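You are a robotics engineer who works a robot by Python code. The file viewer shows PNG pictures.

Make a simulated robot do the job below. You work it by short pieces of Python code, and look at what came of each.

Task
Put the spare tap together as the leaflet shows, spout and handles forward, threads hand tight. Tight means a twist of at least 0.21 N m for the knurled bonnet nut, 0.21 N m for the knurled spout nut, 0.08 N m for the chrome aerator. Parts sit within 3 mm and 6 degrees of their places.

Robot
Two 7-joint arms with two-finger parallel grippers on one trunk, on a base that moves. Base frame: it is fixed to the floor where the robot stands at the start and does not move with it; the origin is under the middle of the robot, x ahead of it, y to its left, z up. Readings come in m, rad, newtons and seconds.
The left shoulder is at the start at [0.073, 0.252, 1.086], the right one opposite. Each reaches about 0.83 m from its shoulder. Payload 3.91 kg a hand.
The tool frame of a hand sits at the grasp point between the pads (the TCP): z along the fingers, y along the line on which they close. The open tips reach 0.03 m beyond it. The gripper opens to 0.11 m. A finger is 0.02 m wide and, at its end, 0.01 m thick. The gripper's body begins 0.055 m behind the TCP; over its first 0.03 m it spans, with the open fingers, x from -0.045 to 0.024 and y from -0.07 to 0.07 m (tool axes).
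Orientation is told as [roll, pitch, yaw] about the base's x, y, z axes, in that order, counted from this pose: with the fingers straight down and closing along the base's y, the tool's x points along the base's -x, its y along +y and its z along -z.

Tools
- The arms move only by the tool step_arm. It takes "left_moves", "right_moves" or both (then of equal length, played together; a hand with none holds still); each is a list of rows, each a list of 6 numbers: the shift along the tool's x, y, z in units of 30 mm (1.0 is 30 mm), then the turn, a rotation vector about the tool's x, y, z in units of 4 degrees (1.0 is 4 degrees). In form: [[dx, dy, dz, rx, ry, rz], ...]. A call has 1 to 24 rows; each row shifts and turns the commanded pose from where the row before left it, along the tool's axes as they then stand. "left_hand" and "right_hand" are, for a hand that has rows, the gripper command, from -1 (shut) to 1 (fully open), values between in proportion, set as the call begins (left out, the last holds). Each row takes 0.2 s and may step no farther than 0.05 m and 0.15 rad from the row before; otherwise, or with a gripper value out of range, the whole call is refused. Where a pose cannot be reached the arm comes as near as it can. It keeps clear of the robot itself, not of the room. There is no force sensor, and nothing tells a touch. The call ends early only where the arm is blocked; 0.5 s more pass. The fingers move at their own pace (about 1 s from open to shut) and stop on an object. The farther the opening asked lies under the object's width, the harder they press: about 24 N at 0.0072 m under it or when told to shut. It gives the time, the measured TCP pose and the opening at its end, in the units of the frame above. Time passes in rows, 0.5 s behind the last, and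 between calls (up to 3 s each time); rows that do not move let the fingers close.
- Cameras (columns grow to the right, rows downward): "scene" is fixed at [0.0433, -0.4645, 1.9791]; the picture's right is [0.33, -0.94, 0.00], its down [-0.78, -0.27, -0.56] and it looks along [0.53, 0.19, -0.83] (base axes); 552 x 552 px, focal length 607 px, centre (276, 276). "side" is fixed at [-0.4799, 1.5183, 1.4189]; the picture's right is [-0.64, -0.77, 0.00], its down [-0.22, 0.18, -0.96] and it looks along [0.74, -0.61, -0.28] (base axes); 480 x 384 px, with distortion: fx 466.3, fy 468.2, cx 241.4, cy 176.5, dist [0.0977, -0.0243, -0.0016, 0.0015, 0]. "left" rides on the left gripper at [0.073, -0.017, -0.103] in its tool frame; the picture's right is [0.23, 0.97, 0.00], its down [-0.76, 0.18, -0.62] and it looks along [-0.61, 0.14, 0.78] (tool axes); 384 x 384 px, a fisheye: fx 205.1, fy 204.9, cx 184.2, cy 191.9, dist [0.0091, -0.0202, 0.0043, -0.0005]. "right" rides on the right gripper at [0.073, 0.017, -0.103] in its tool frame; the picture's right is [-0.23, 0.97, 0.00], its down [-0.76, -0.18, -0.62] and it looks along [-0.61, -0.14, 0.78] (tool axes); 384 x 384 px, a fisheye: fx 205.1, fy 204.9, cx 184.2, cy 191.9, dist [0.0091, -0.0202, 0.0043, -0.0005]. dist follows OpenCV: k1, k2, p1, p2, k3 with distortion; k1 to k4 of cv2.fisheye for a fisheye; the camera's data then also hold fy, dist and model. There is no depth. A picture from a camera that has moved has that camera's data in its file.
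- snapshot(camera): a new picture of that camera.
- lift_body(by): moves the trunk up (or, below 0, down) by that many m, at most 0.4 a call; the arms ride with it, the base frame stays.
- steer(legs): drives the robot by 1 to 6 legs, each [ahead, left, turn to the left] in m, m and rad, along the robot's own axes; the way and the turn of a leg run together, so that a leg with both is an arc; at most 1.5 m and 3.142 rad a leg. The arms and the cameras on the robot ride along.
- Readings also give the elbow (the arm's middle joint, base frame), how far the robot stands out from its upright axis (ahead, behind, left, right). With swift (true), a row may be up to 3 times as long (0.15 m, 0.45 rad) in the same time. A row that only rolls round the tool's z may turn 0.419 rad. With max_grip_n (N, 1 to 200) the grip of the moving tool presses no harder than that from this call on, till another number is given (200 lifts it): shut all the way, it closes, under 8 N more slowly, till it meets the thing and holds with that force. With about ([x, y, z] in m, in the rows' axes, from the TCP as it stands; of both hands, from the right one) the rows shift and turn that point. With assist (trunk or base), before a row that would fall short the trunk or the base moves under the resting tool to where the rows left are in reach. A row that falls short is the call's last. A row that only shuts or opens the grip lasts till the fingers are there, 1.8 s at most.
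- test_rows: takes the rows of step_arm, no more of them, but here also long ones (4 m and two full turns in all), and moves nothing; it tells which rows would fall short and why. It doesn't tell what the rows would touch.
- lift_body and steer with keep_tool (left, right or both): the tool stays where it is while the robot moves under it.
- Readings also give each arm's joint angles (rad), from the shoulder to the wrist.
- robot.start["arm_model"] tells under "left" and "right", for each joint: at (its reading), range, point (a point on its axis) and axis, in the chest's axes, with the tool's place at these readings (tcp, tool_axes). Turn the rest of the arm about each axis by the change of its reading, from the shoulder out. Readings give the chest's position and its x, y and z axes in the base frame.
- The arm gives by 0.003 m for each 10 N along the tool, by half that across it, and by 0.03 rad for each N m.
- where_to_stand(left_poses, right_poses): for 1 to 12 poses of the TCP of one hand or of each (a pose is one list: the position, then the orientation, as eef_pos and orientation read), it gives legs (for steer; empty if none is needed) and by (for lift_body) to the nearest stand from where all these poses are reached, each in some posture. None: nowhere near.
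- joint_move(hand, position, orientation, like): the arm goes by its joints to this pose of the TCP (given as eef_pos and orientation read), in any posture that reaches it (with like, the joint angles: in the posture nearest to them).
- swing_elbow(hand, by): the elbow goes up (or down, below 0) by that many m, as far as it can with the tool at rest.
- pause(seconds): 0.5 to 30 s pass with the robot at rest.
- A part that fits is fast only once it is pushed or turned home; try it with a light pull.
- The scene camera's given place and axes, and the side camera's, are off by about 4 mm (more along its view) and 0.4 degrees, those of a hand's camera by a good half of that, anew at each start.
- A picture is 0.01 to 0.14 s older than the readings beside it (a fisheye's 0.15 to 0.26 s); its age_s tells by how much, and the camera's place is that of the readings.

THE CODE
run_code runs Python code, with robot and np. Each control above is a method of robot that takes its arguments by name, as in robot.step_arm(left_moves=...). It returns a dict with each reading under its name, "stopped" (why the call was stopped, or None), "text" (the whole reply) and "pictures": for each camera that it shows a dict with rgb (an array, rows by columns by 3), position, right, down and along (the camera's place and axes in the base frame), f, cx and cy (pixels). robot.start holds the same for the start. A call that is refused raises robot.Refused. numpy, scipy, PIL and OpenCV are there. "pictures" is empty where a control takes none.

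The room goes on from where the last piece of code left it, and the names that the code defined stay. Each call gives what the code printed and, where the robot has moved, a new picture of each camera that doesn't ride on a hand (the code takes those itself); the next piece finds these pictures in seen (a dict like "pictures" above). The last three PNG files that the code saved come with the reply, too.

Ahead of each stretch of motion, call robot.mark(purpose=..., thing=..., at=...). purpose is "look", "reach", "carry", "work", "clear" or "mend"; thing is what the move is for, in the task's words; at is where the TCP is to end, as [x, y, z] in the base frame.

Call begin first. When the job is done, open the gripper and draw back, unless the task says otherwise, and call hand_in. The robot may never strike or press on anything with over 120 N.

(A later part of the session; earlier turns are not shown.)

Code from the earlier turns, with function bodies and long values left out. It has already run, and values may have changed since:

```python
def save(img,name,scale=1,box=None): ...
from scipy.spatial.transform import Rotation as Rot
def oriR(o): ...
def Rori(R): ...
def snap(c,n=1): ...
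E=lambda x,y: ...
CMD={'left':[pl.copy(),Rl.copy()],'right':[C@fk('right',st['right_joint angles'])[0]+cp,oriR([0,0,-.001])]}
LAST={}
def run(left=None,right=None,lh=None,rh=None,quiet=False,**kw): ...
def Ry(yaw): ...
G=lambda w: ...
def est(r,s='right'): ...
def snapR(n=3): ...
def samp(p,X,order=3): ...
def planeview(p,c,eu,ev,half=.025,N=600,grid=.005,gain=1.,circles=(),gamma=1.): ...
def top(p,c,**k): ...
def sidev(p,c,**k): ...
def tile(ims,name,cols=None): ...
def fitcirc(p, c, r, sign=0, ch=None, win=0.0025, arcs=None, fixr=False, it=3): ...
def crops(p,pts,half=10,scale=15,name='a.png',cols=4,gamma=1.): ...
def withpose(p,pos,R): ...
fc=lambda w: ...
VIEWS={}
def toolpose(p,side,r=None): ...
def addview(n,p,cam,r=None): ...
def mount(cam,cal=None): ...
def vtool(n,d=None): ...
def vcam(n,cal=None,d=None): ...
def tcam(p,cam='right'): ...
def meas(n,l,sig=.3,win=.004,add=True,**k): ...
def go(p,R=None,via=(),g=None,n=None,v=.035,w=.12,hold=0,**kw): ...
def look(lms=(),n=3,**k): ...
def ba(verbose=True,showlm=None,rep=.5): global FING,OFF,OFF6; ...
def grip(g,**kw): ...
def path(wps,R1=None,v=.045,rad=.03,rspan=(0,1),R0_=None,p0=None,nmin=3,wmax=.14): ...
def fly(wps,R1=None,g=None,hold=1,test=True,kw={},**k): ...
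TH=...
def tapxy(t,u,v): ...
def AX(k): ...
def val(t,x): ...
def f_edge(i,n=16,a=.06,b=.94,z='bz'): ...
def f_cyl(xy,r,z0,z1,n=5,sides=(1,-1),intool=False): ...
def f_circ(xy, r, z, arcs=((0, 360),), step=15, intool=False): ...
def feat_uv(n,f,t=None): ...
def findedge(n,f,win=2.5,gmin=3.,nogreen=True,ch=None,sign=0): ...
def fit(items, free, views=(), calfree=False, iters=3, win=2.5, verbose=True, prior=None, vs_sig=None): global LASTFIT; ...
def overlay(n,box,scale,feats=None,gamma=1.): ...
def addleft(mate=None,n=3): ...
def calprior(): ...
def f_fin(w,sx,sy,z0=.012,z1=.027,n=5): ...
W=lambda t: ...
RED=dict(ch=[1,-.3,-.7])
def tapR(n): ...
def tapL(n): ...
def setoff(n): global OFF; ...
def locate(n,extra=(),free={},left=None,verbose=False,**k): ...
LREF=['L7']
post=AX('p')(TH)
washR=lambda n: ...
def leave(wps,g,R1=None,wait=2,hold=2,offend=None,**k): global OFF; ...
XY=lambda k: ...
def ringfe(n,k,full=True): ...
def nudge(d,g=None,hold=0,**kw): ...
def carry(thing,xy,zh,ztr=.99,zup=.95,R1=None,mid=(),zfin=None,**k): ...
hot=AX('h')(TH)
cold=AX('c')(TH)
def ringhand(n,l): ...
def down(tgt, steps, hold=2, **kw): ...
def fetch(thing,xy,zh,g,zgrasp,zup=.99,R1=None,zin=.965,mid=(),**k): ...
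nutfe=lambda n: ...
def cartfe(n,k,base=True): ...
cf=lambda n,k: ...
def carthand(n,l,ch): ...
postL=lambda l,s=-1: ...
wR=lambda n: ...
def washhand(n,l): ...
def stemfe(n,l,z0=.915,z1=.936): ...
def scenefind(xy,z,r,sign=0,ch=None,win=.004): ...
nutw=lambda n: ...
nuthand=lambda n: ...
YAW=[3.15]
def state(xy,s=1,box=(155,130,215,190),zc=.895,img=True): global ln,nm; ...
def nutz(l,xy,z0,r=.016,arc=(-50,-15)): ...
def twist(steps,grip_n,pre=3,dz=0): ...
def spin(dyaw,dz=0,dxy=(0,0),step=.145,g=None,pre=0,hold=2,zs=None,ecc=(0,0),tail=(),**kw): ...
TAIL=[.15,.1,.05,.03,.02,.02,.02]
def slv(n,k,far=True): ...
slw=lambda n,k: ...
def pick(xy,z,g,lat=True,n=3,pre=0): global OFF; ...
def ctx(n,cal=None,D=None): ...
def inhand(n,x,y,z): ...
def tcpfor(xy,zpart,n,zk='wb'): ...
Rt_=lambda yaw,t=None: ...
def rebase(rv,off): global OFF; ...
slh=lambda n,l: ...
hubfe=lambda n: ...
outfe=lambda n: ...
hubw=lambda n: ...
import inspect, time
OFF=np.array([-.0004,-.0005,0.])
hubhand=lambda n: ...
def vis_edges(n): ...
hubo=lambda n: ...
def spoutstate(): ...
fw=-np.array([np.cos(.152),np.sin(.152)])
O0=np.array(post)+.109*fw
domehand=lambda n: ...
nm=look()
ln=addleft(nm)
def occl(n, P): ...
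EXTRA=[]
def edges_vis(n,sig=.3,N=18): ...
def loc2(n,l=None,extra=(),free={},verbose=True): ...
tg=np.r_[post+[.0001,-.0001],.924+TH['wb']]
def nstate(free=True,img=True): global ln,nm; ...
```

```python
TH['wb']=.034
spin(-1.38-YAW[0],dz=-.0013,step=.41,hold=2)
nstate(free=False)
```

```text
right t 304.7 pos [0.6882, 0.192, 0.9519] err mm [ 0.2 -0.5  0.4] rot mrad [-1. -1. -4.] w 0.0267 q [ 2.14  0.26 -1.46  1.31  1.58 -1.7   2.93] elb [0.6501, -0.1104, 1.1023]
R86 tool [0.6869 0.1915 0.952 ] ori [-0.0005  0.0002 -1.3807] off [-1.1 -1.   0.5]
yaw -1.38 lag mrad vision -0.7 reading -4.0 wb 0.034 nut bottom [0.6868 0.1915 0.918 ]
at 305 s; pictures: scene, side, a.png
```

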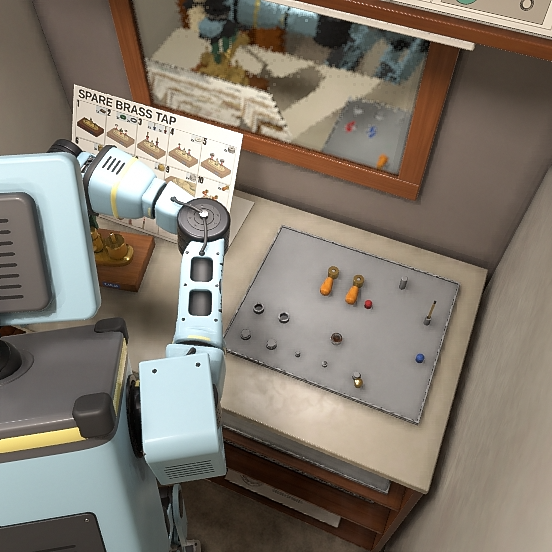

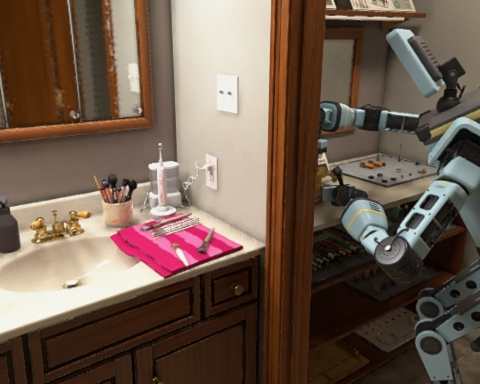

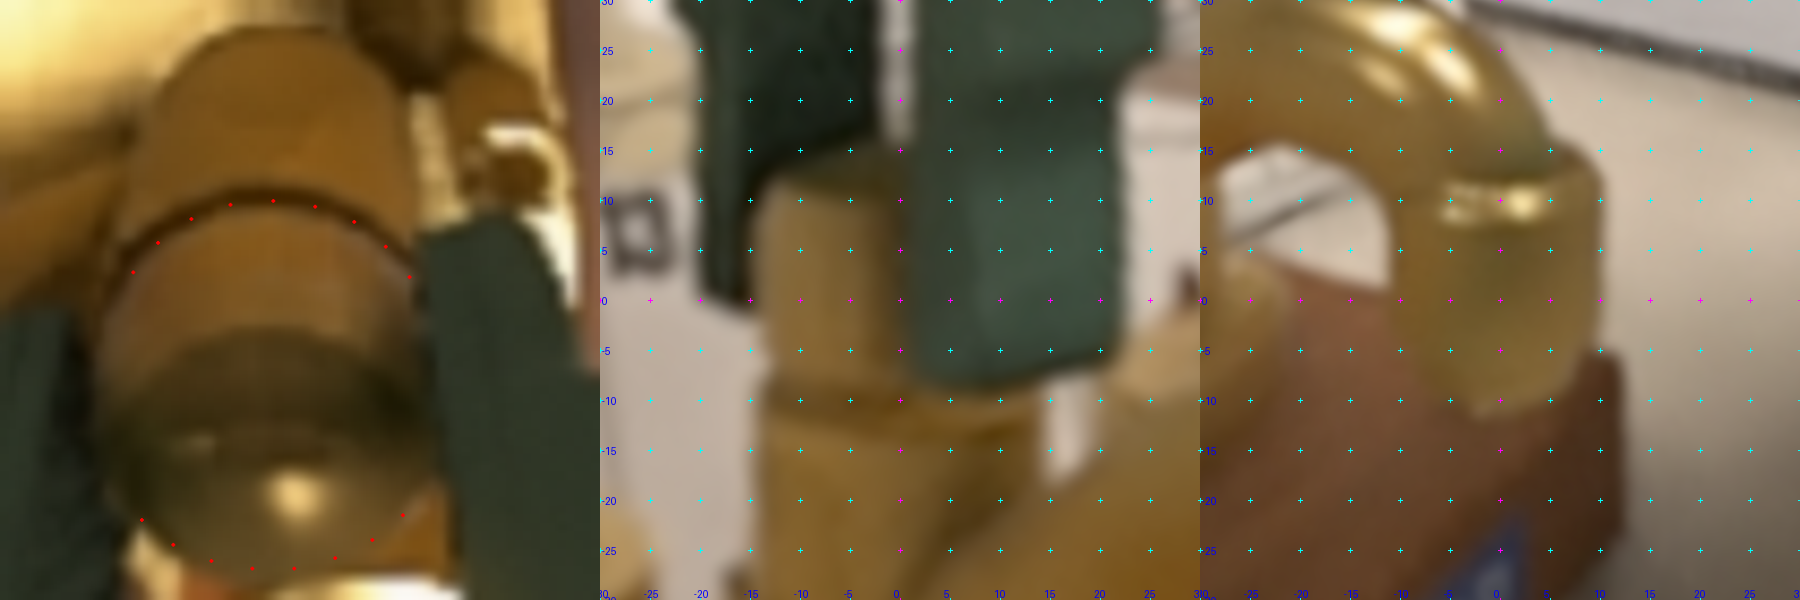

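```python
ims=[sidev(vcam(l),np.r_[post,.925],half=.02,grid=.005,gamma=.8) for l in ('L83','L84','L86')];tile(ims,'a.png')
for n in ('R83','R84','R85','R86'):
    TH.update(wx=0,wy=0,wb=.034);fit(domehand(n)[:1],dict(wb=.005,wy=.001),[],verbose=False);tp,tR=vtool(n)
    print(n,round(TH['wb'],4),round(TH['wy'],4),'post in hand',np.round((np.r_[post,.92]-tp)@tR*1000,1),tp)
tile([overlay(n,(150,115,220,185),8,[]) for n in ('R84','R85','R86')],'b.png')
```

```text
R83 0.0343 -0.0001 post in hand [-0.6 -0.5 47.4] [0.6872 0.191  0.9674]
R84 0.0345 -0.0001 post in hand [-0.2 -0.1 37.6] [0.6871 0.1915 0.9576]
R85 0.0362 -0.0003 post in hand [ 0.4 -1.7 34.4] [0.6885 0.1905 0.9544]
R86 0.0336 -0.0003 post in hand [ 0.1  0.4 32. ] [0.6869 0.1915 0.952 ]
at 305 s; pictures: a.png, b.png
```

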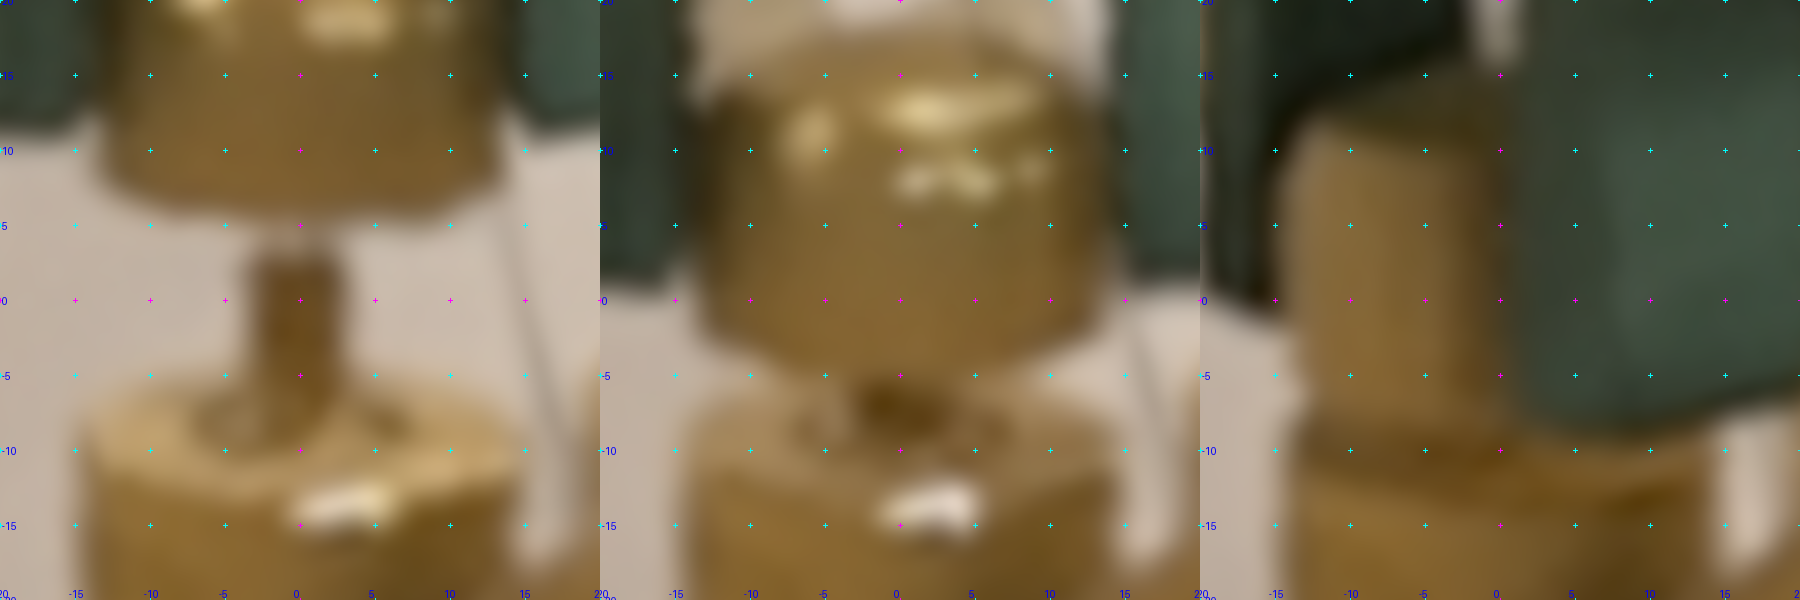

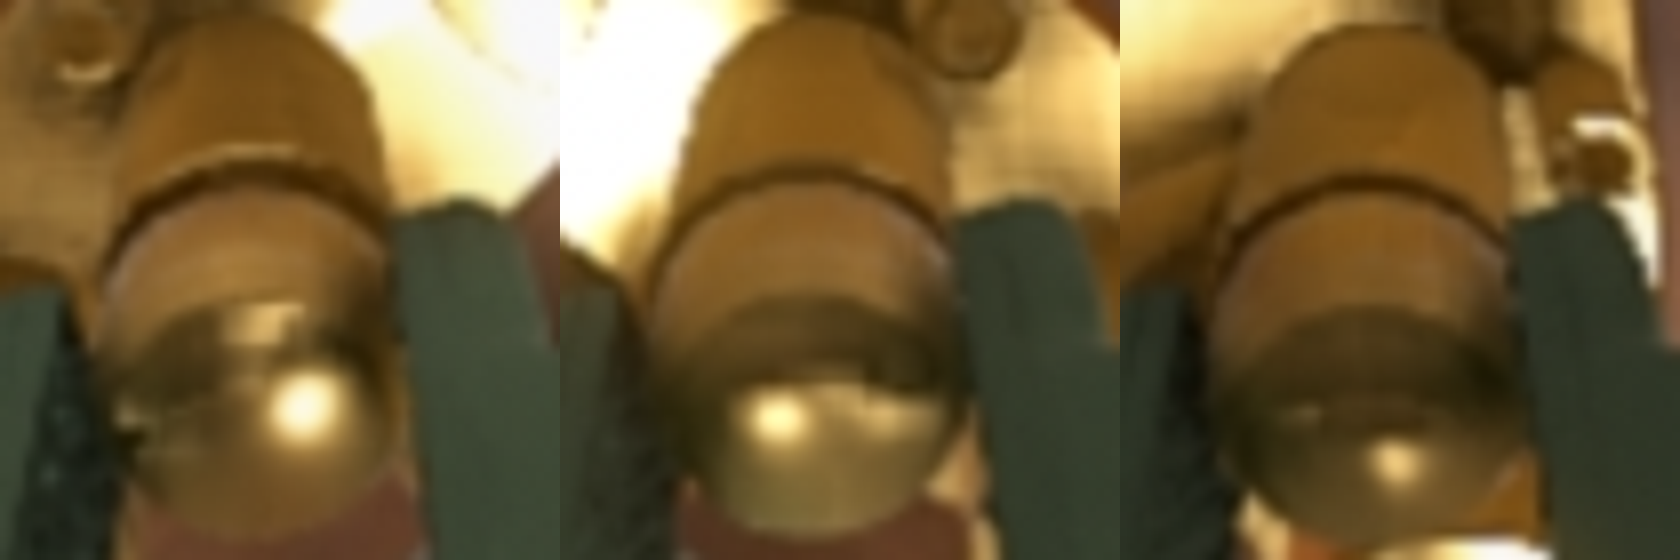

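```python
spin(4.29-YAW[0],dz=+.0003,step=.41,g=G(.0335),pre=2,hold=0)
spin(-1.38-YAW[0],dz=-.0012,step=.41,g=-1,pre=3,hold=2,max_grip_n=12)
nstate(free=False)
def nuth(n):
    TH.update(wx=0,wy=0);fit(domehand(n)[:1],dict(wb=.005,wy=.001),[],verbose=False,win=3);tp,tR=vtool(n);print('wb',round(TH['wb'],4),'nut bottom z',round(tp[2]-TH['wb']+.0004,4))
nuth(nm)
tile([sidev(vcam(l),np.r_[post,.925],half=.02,grid=.005,gamma=.8) for l in ('L86',ln)],'b.png')
```

```text
right t 308.8 pos [0.6881, 0.191, 0.9505] err mm [ 0.1 -1.5 -1.3] rot mrad [-6. -2. -1.] w 0.0339 q [ 2.14  0.26 -1.45  1.31  1.57 -1.71 -2.74] elb [0.6529, -0.1122, 1.1022]
right t 313.5 pos [0.6877, 0.1913, 0.9509] err mm [-0.3 -1.2  0.3] rot mrad [-1. -2. -4.] w 0.0273 q [ 2.12  0.26 -1.44  1.31  1.56 -1.7   2.93] elb [0.6508, -0.1111, 1.0969]
R87 tool [0.6869 0.1912 0.9508] ori [ 0.0016  0.001  -1.3818] off [-1.1 -1.3  0.2]
yaw -1.38 lag mrad vision -1.8 reading -4.0 wb 0.0336 nut bottom [0.6867 0.1912 0.9172]
wb 0.033 nut bottom z 0.9182
at 314 s; pictures: scene, side, a.png, b.png
```

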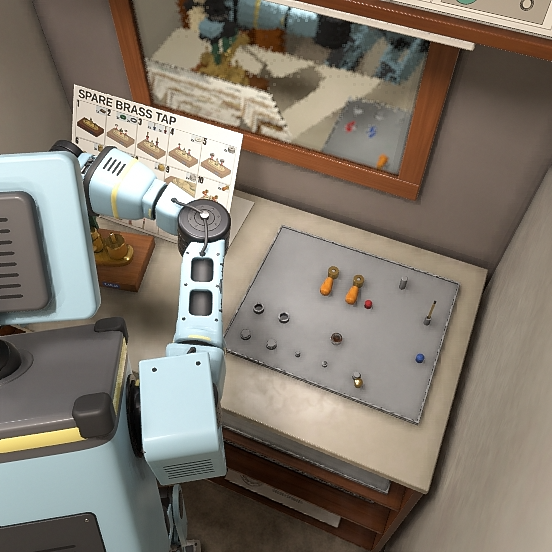

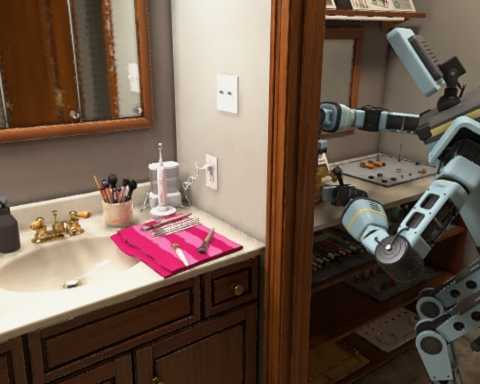

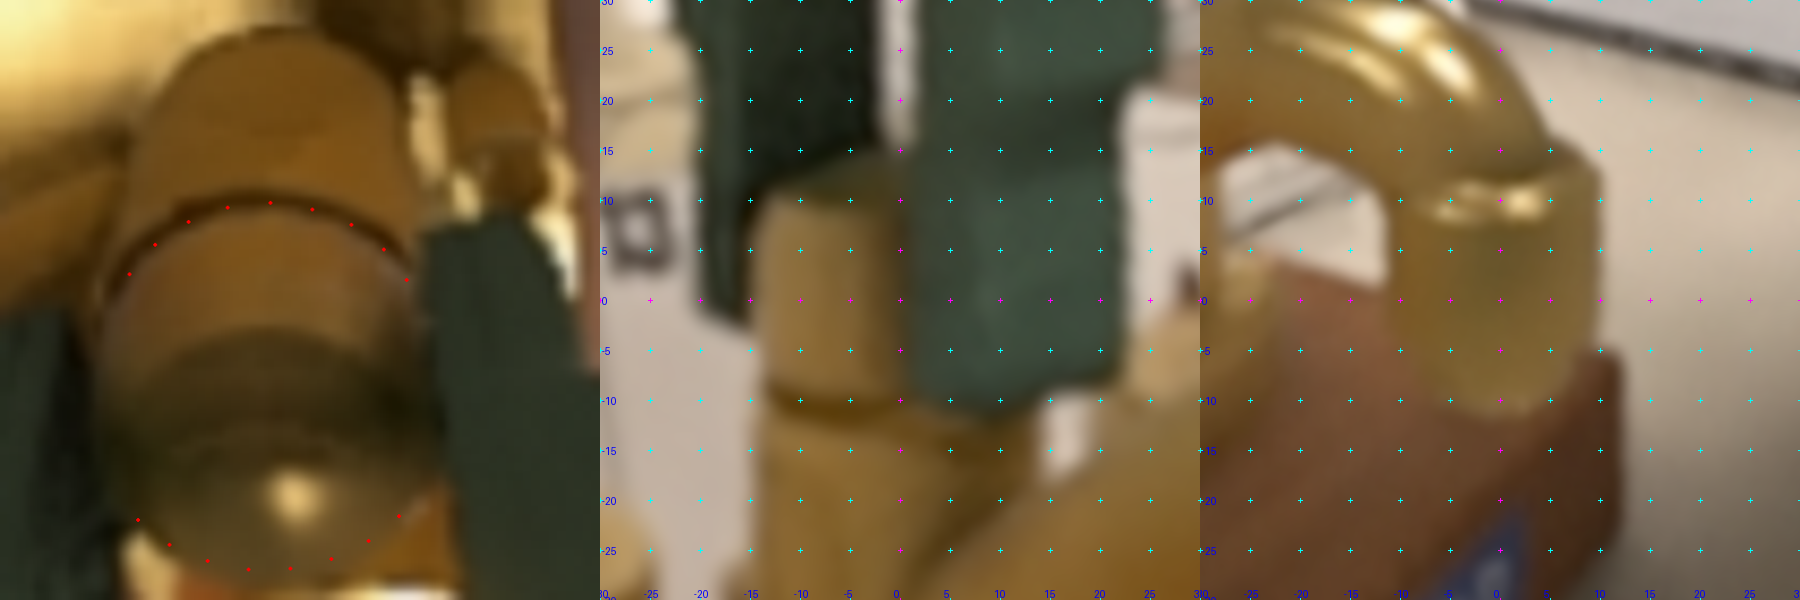

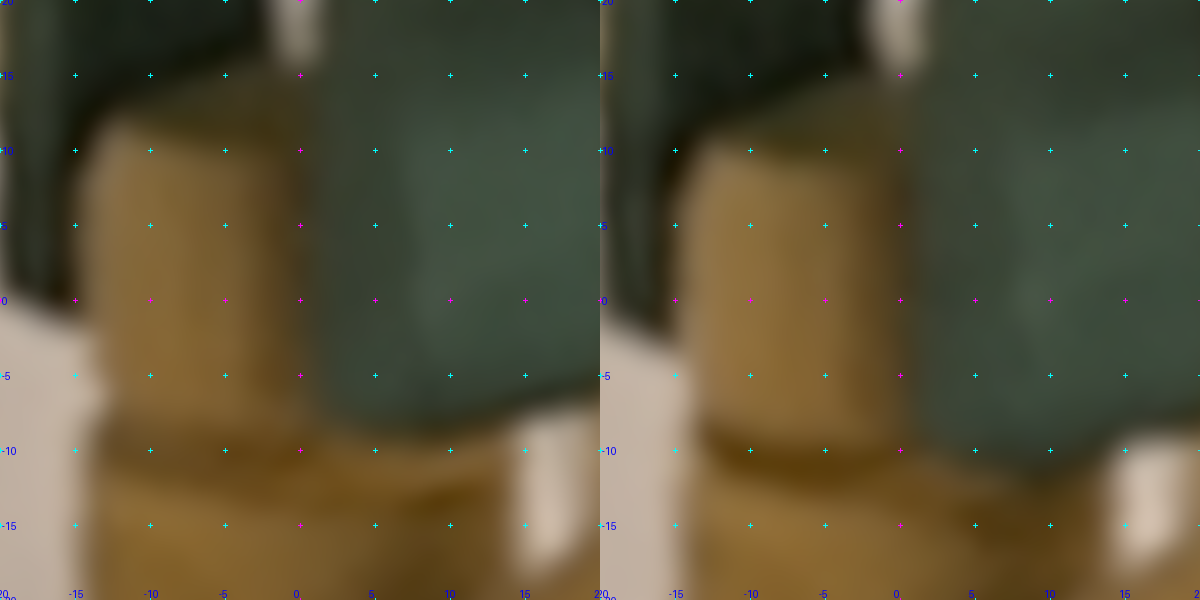

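```python
spin(4.29-YAW[0],dz=+.0012,step=.41,g=G(.0335),pre=2,hold=0)
spin(-1.38-YAW[0],dz=-.0012,step=.41,g=-1,pre=3,hold=2,max_grip_n=12)
l0=ln
nstate(free=False);nuth(nm)
tile([sidev(vcam(l),np.r_[post,.925],half=.02,grid=.005,gamma=.8) for l in (l0,ln)],'b.png')
```

```text
right t 317.6 pos [0.6875, 0.1919, 0.9517] err mm [-0.5 -0.6 -0.1] rot mrad [-5. -1.  0.] w 0.0338 q [ 2.14  0.26 -1.44  1.31  1.57 -1.71 -2.74] elb [0.6517, -0.1121, 1.1008]
right t 322.0 pos [0.6879, 0.1916, 0.9497] err mm [-0.1 -0.9 -0.9] rot mrad [-4. -1. -7.] w 0.0272 q [ 2.14  0.26 -1.46  1.31  1.57 -1.7   2.94] elb [0.6483, -0.1141, 1.1016]
R88 tool [0.6872 0.1911 0.95  ] ori [ 0.0003 -0.003  -1.3837] off [-0.8 -1.4 -0.6]
yaw -1.38 lag mrad vision -3.7 reading -7.0 wb 0.033 nut bottom [0.6869 0.191  0.9169]
wb 0.0348 nut bottom z 0.9156
at 322 s; pictures: scene, side, a.png, b.png
```

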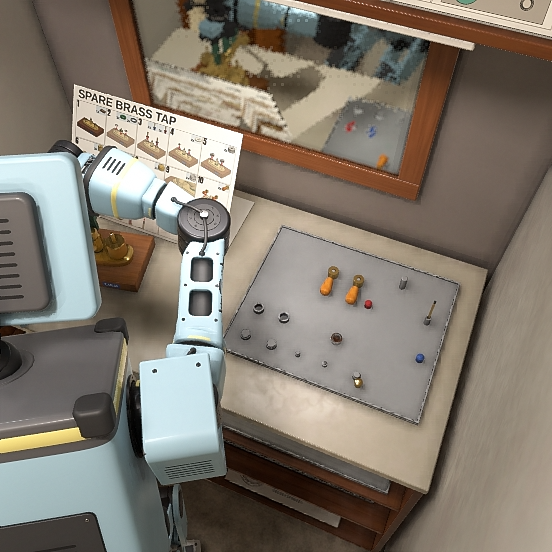

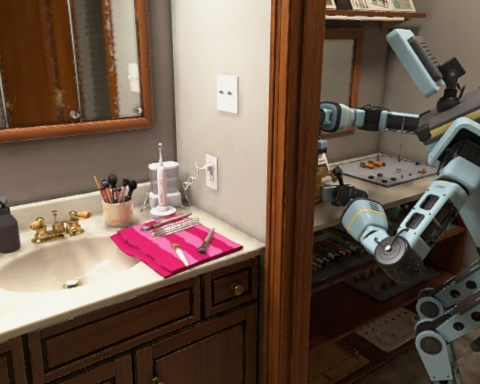

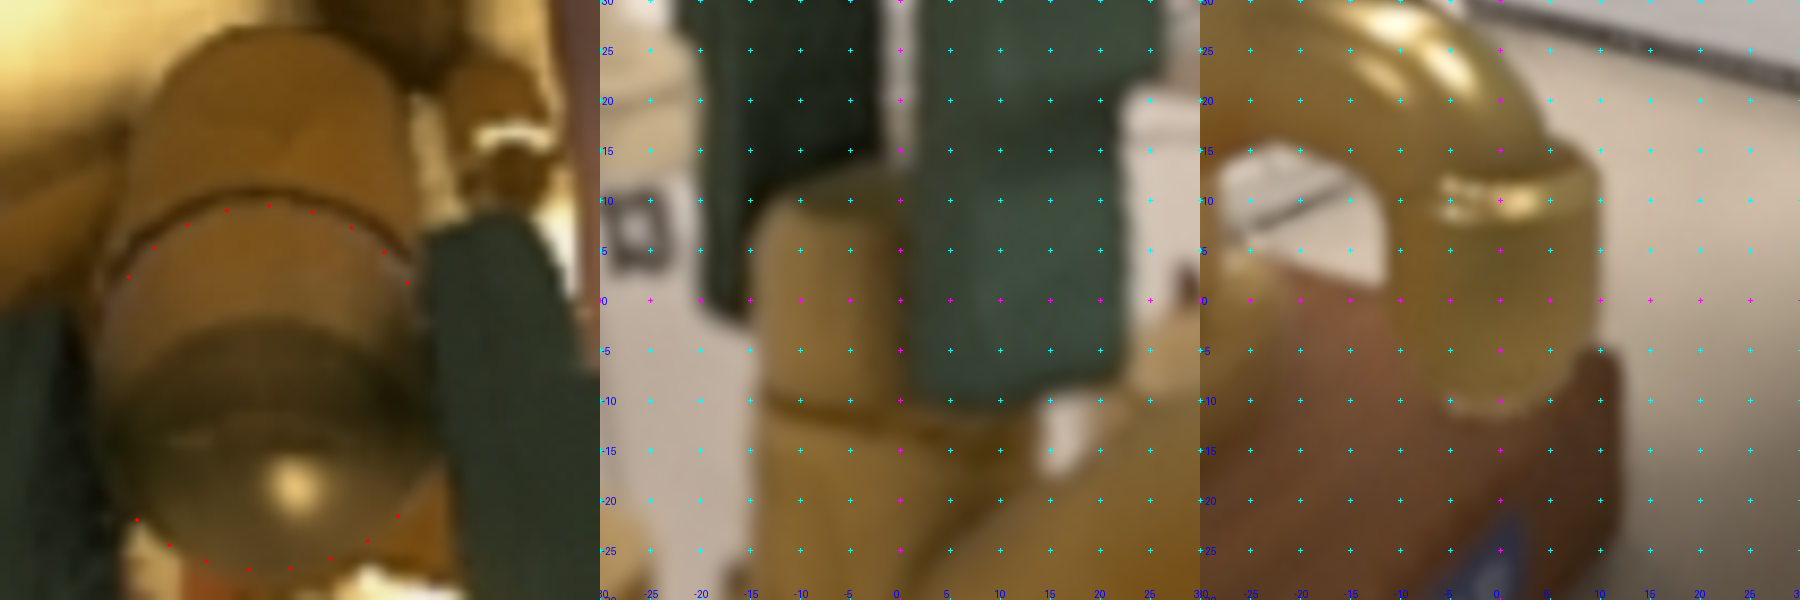

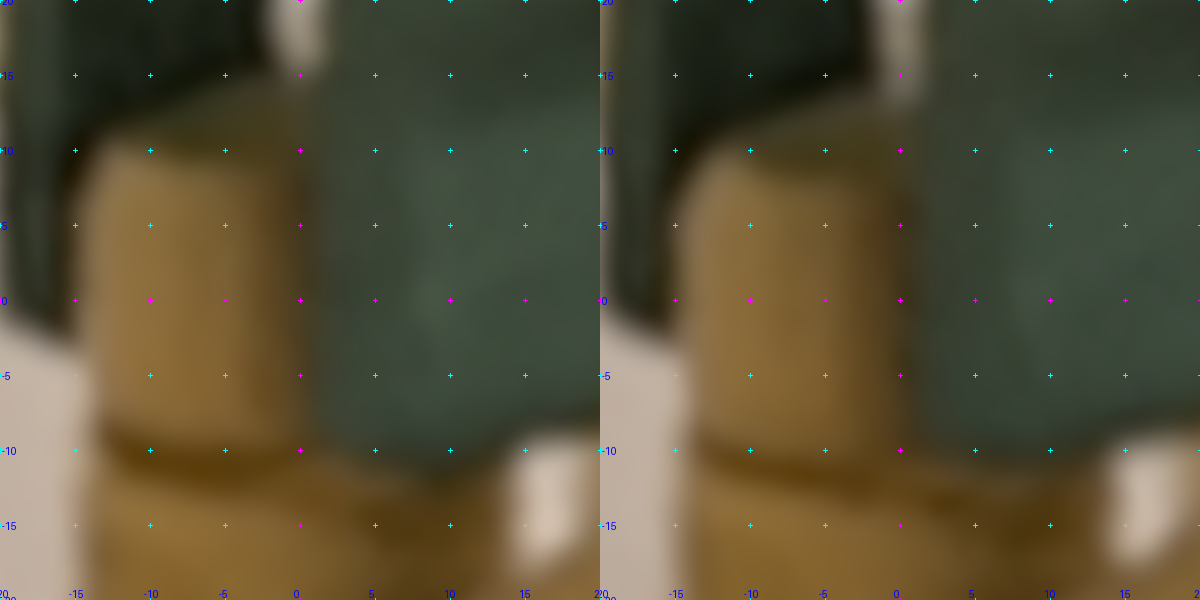

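```python
spin(4.29-YAW[0],dz=+.0012,step=.41,g=G(.0335),pre=2,hold=0)
spin(2.2-YAW[0],dz=-.0004,step=.35,g=-1,pre=3,hold=0,tail=TAIL,max_grip_n=12)
l0=ln
nstate(free=False);nuth(nm)
tile([sidev(vcam(l),np.r_[post,.925],half=.02,grid=.005,gamma=.8) for l in (l0,ln)],'b.png')
```

```text
right t 325.9 pos [0.6878, 0.1916, 0.9512] err mm [-0.2 -0.9 -0.6] rot mrad [-3. -5. -1.] w 0.0334 q [ 2.14  0.26 -1.46  1.31  1.57 -1.7  -2.74] elb [0.6483, -0.1141, 1.1016]
right t 329.4 pos [0.6877, 0.192, 0.9508] err mm [-0.3 -0.5 -0.6] rot mrad [ 2.  2. -3.] w 0.0273 q [ 2.13  0.26 -1.45  1.31  1.57 -1.7  -0.65] elb [0.653, -0.1137, 1.102]
R89 tool [0.6874 0.1917 0.9496] ori [ 0.0011 -0.0025  2.2   ] off [-0.6 -0.8 -1.8]
yaw 2.20 lag mrad vision -0.0 reading -3.0 wb 0.0348 nut bottom [0.6876 0.192  0.9148]
wb 0.0348 nut bottom z 0.9152
at 329 s; pictures: scene, side, a.png, b.png
```

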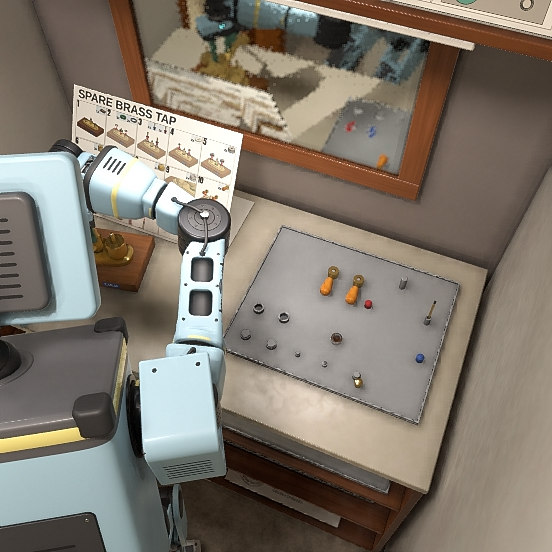

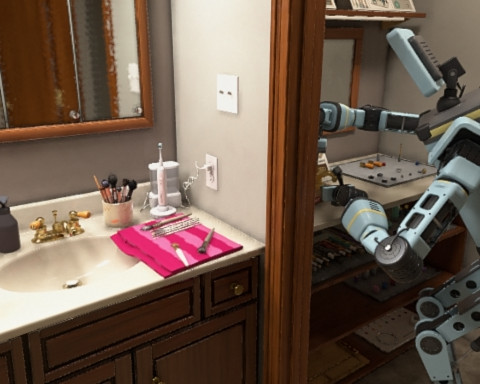

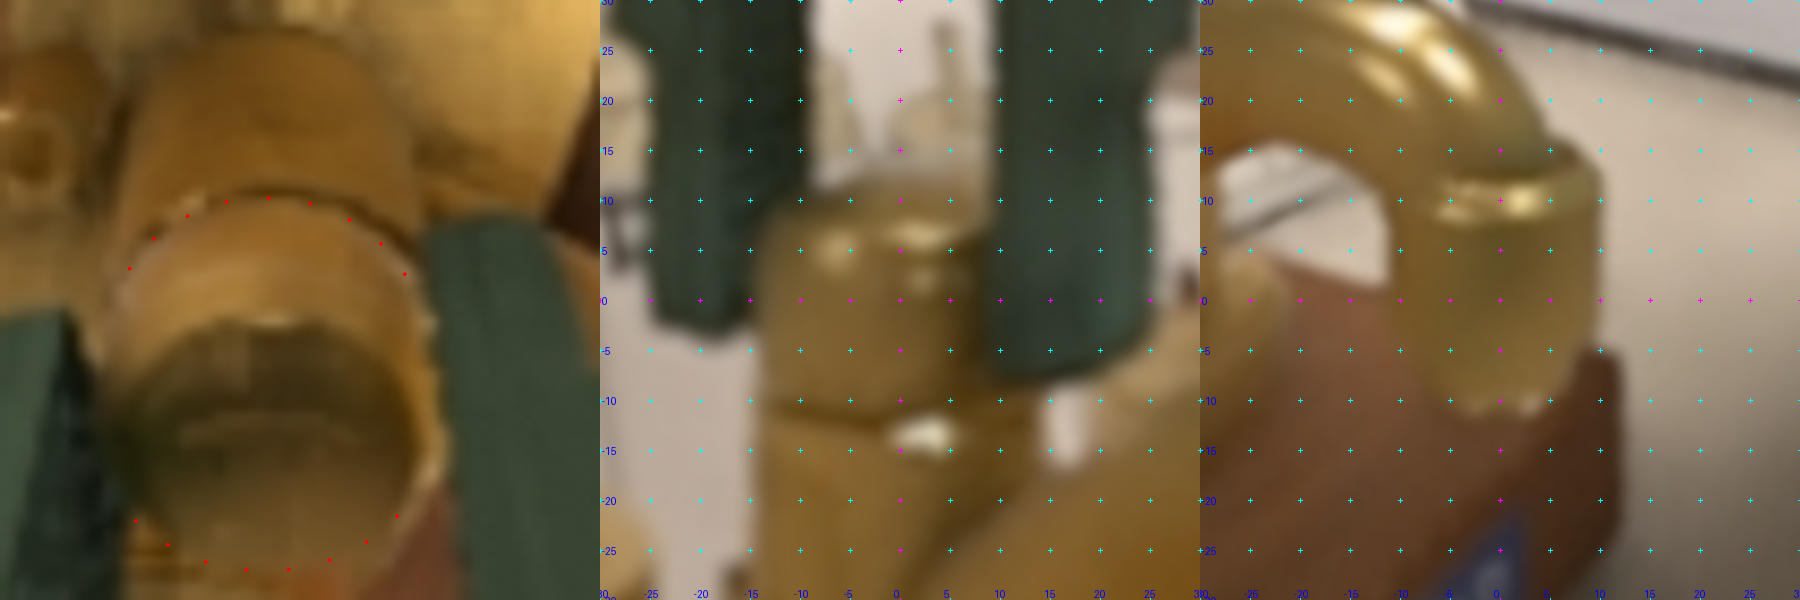

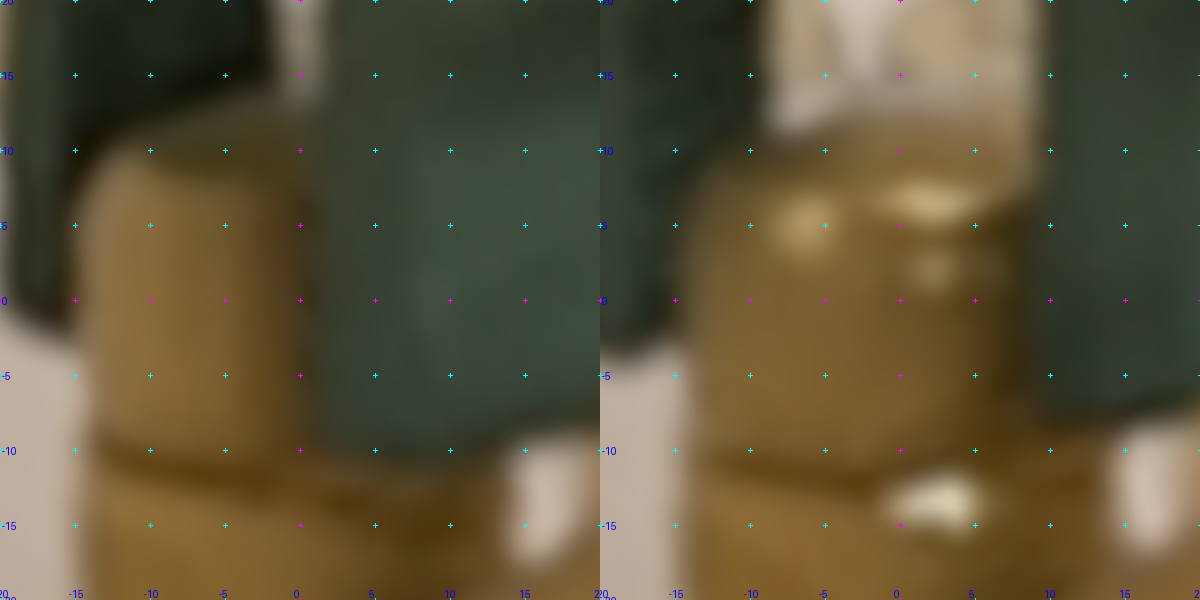

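```python
TH.update(Ox=O0[0],Oy=O0[1],orr=.0105)
def outlet(l):
    c=vcam(l);d=np.r_[O0,0]-c['position'];d[2]=0;d/=np.linalg.norm(d);e=np.array([d[1],-d[0]]);TH['os']=0.
    f=f_cyl(lambda t:O0+e*t['os'],'orr',.917,.925,n=5)
    fit([(l,f,.25,{})],dict(os=.003,orr=.0003),[],verbose=False,win=3);return round(TH['os']*1000,2)
print([ (l,outlet(l)) for l in ('L80','L83','L86','L88',ln)])
o_ref=outlet(ln)
def lagnow(n): return Rot.from_matrix(vtool(n)[1]@CMD['right'][1].T).as_rotvec()[2]
for y in (1.0,-.2,-1.38):
    spin(y-YAW[0],dz=-.00015,step=.3,hold=0,tail=TAIL)
    nstate(free=False);o=outlet(ln);print('outlet',o)
    if abs(o-o_ref)>.8 or lagnow(nm)>.003: break
tile([sidev(vcam(l),np.r_[post,.925],half=.02,grid=.005,gamma=.8) for l in ('L89',ln)],'b.png')
```

```text
[('L80', -0.33), ('L83', -0.66), ('L86', -0.44), ('L88', -0.72), ('L89', -0.59)]
right t 331.8 pos [0.6874, 0.1919, 0.9507] err mm [-0.6 -0.6 -0.6] rot mrad [ 3. -1. -5.] w 0.0273 q [ 2.13  0.26 -1.45  1.31  1.56 -1.7   0.55] elb [0.6503, -0.1128, 1.1018]
R90 tool [0.6876 0.1915 0.9508] ori [ 0.001  -0.0008  0.9984] off [-0.4 -1.  -0.4]
yaw 1.00 lag mrad vision -1.6 reading -5.0 wb 0.0348 nut bottom [0.6878 0.1914 0.916 ]
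outlet -0.62
right t 334.0 pos [0.6874, 0.1919, 0.9504] err mm [-0.6 -0.6 -0.7] rot mrad [ 1. -0. -1.] w 0.0273 q [ 2.11  0.26 -1.44  1.32  1.54 -1.71  1.75] elb [0.651, -0.1109, 1.0978]
R91 tool [0.6867 0.1912 0.9507] ori [ 0.0014  0.0012 -0.1993] off [-1.3 -1.3 -0.4]
yaw -0.20 lag mrad vision 0.7 reading -1.0 wb 0.0348 nut bottom [0.6866 0.191  0.9159]
outlet -1.45
at 334 s; pictures: scene, side, a.png, b.png
```

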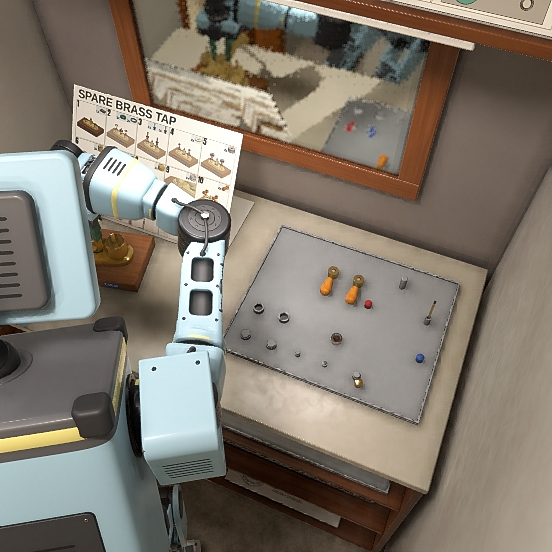

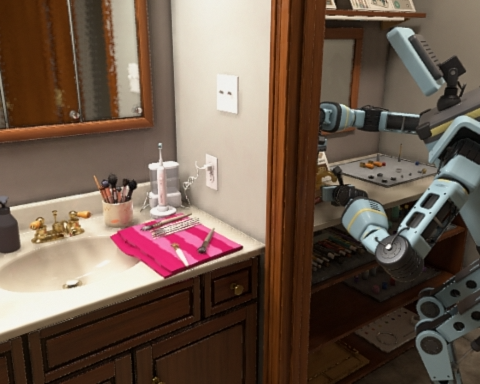

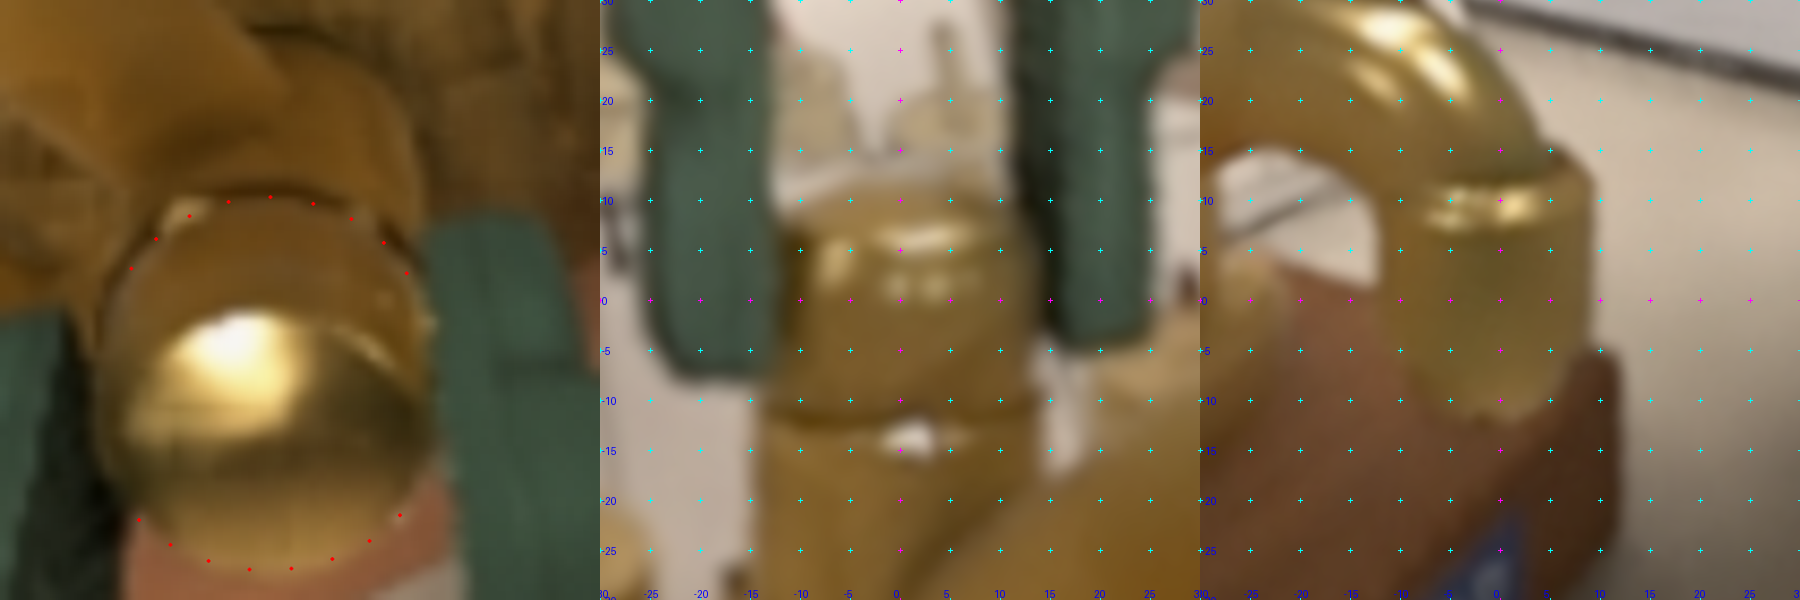

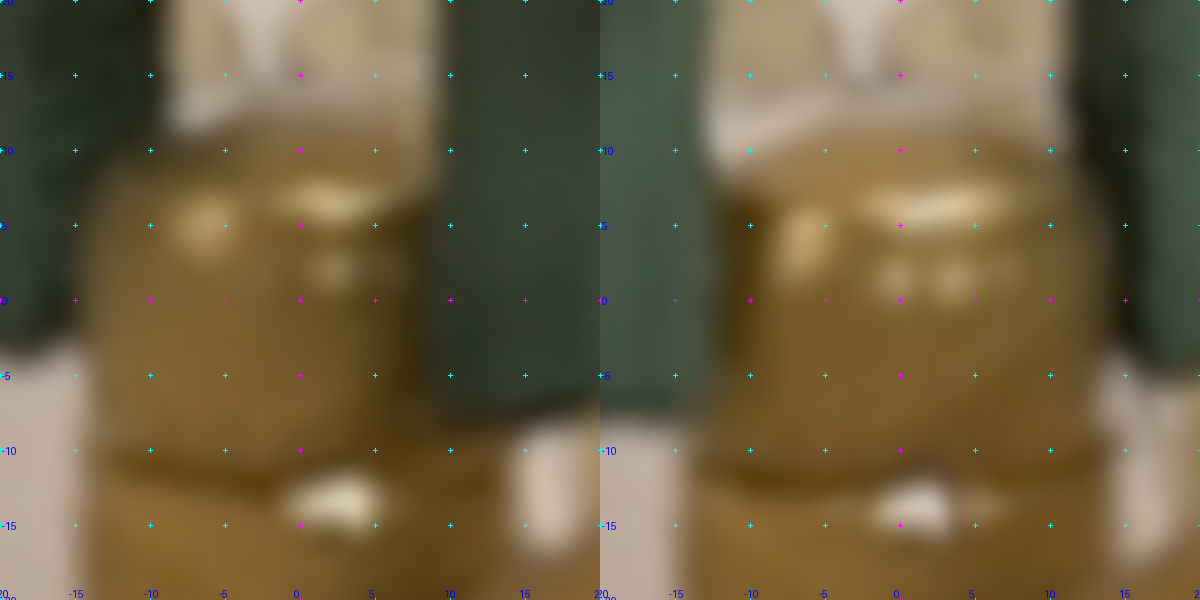

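```python
spin(-.35,dz=0,step=.3,hold=0,tail=[.1,.05,.03,.02,.02,.02])
nstate(free=False);o=outlet(ln);print('outlet',o)
```

```text
right t 335.8 pos [0.6874, 0.1919, 0.9504] err mm [-0.6 -0.6 -0.7] rot mrad [ 0. -1. -5.] w 0.0273 q [ 2.1   0.26 -1.42  1.31  1.53 -1.72  2.1 ] elb [0.6508, -0.1139, 1.0972]
R92 tool [0.687  0.1915 0.9506] ori [ 0.0003 -0.0005 -0.5525] off [-1.  -1.  -0.5]
yaw -0.55 lag mrad vision -2.5 reading -5.0 wb 0.0348 nut bottom [0.6869 0.1913 0.9158]
outlet -2.45
at 336 s; pictures: scene, side, a.png
```

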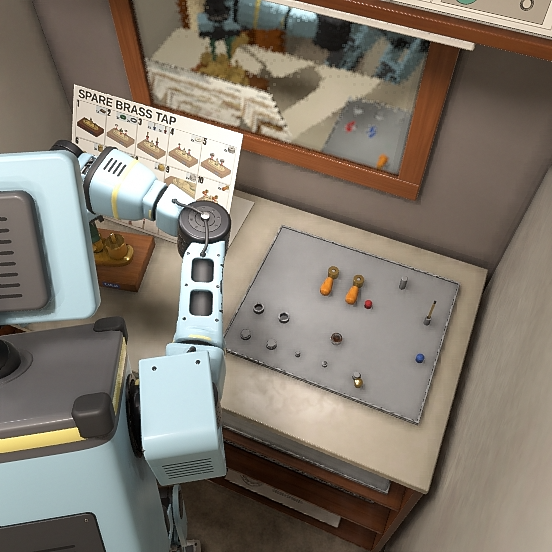

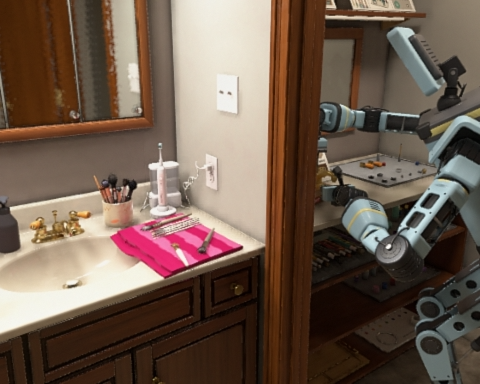

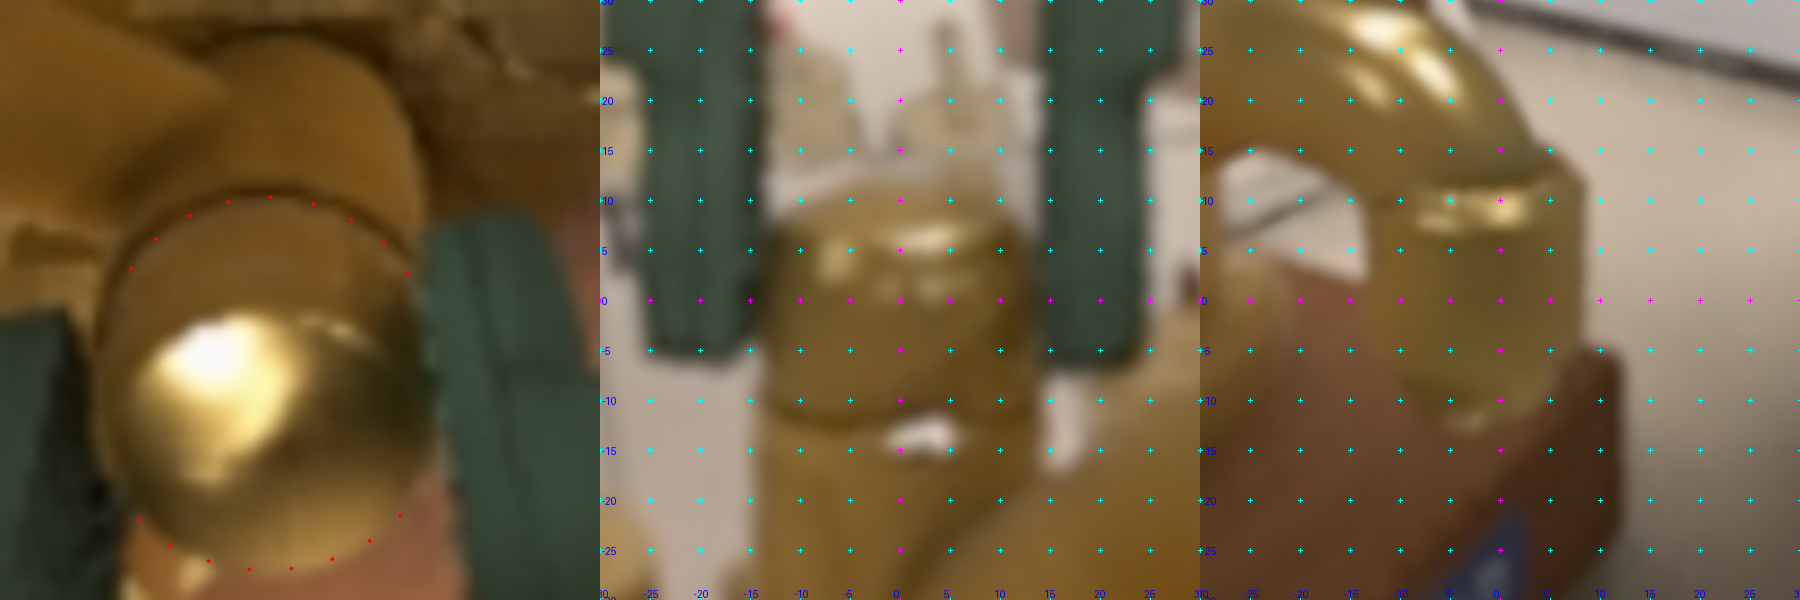

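```python
save(VIEWS['R92']['p']['rgb'],'a.png',3);save(VIEWS['L92']['p']['rgb'],'b.png',3)
print(LAST['left_eef_pos'],LAST['left_orientation'],LAST['left_width'],LAST['left_joint angles'],LAST['left_elbow'],vtool('L92'),CMD['left'])
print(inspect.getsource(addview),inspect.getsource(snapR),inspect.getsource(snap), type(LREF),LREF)
```

```text
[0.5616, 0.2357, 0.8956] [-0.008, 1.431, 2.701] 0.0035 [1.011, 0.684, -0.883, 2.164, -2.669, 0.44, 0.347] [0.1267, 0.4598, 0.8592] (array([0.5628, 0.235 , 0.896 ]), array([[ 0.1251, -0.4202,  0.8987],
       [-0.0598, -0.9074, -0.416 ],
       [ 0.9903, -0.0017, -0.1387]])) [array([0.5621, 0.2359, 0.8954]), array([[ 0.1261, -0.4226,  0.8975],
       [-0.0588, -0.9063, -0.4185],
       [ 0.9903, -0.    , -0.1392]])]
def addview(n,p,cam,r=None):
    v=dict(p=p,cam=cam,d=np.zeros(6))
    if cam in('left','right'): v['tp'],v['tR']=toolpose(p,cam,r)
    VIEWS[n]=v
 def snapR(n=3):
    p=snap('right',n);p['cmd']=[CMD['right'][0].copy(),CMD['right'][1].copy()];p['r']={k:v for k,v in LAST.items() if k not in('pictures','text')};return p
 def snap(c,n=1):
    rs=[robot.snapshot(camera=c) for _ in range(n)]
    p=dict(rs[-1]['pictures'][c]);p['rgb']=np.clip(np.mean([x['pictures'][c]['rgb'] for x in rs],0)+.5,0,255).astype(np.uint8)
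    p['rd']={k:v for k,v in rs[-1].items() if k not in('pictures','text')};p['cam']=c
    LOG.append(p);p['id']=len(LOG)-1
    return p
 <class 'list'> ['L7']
at 336 s; pictures: a.png, b.png
```

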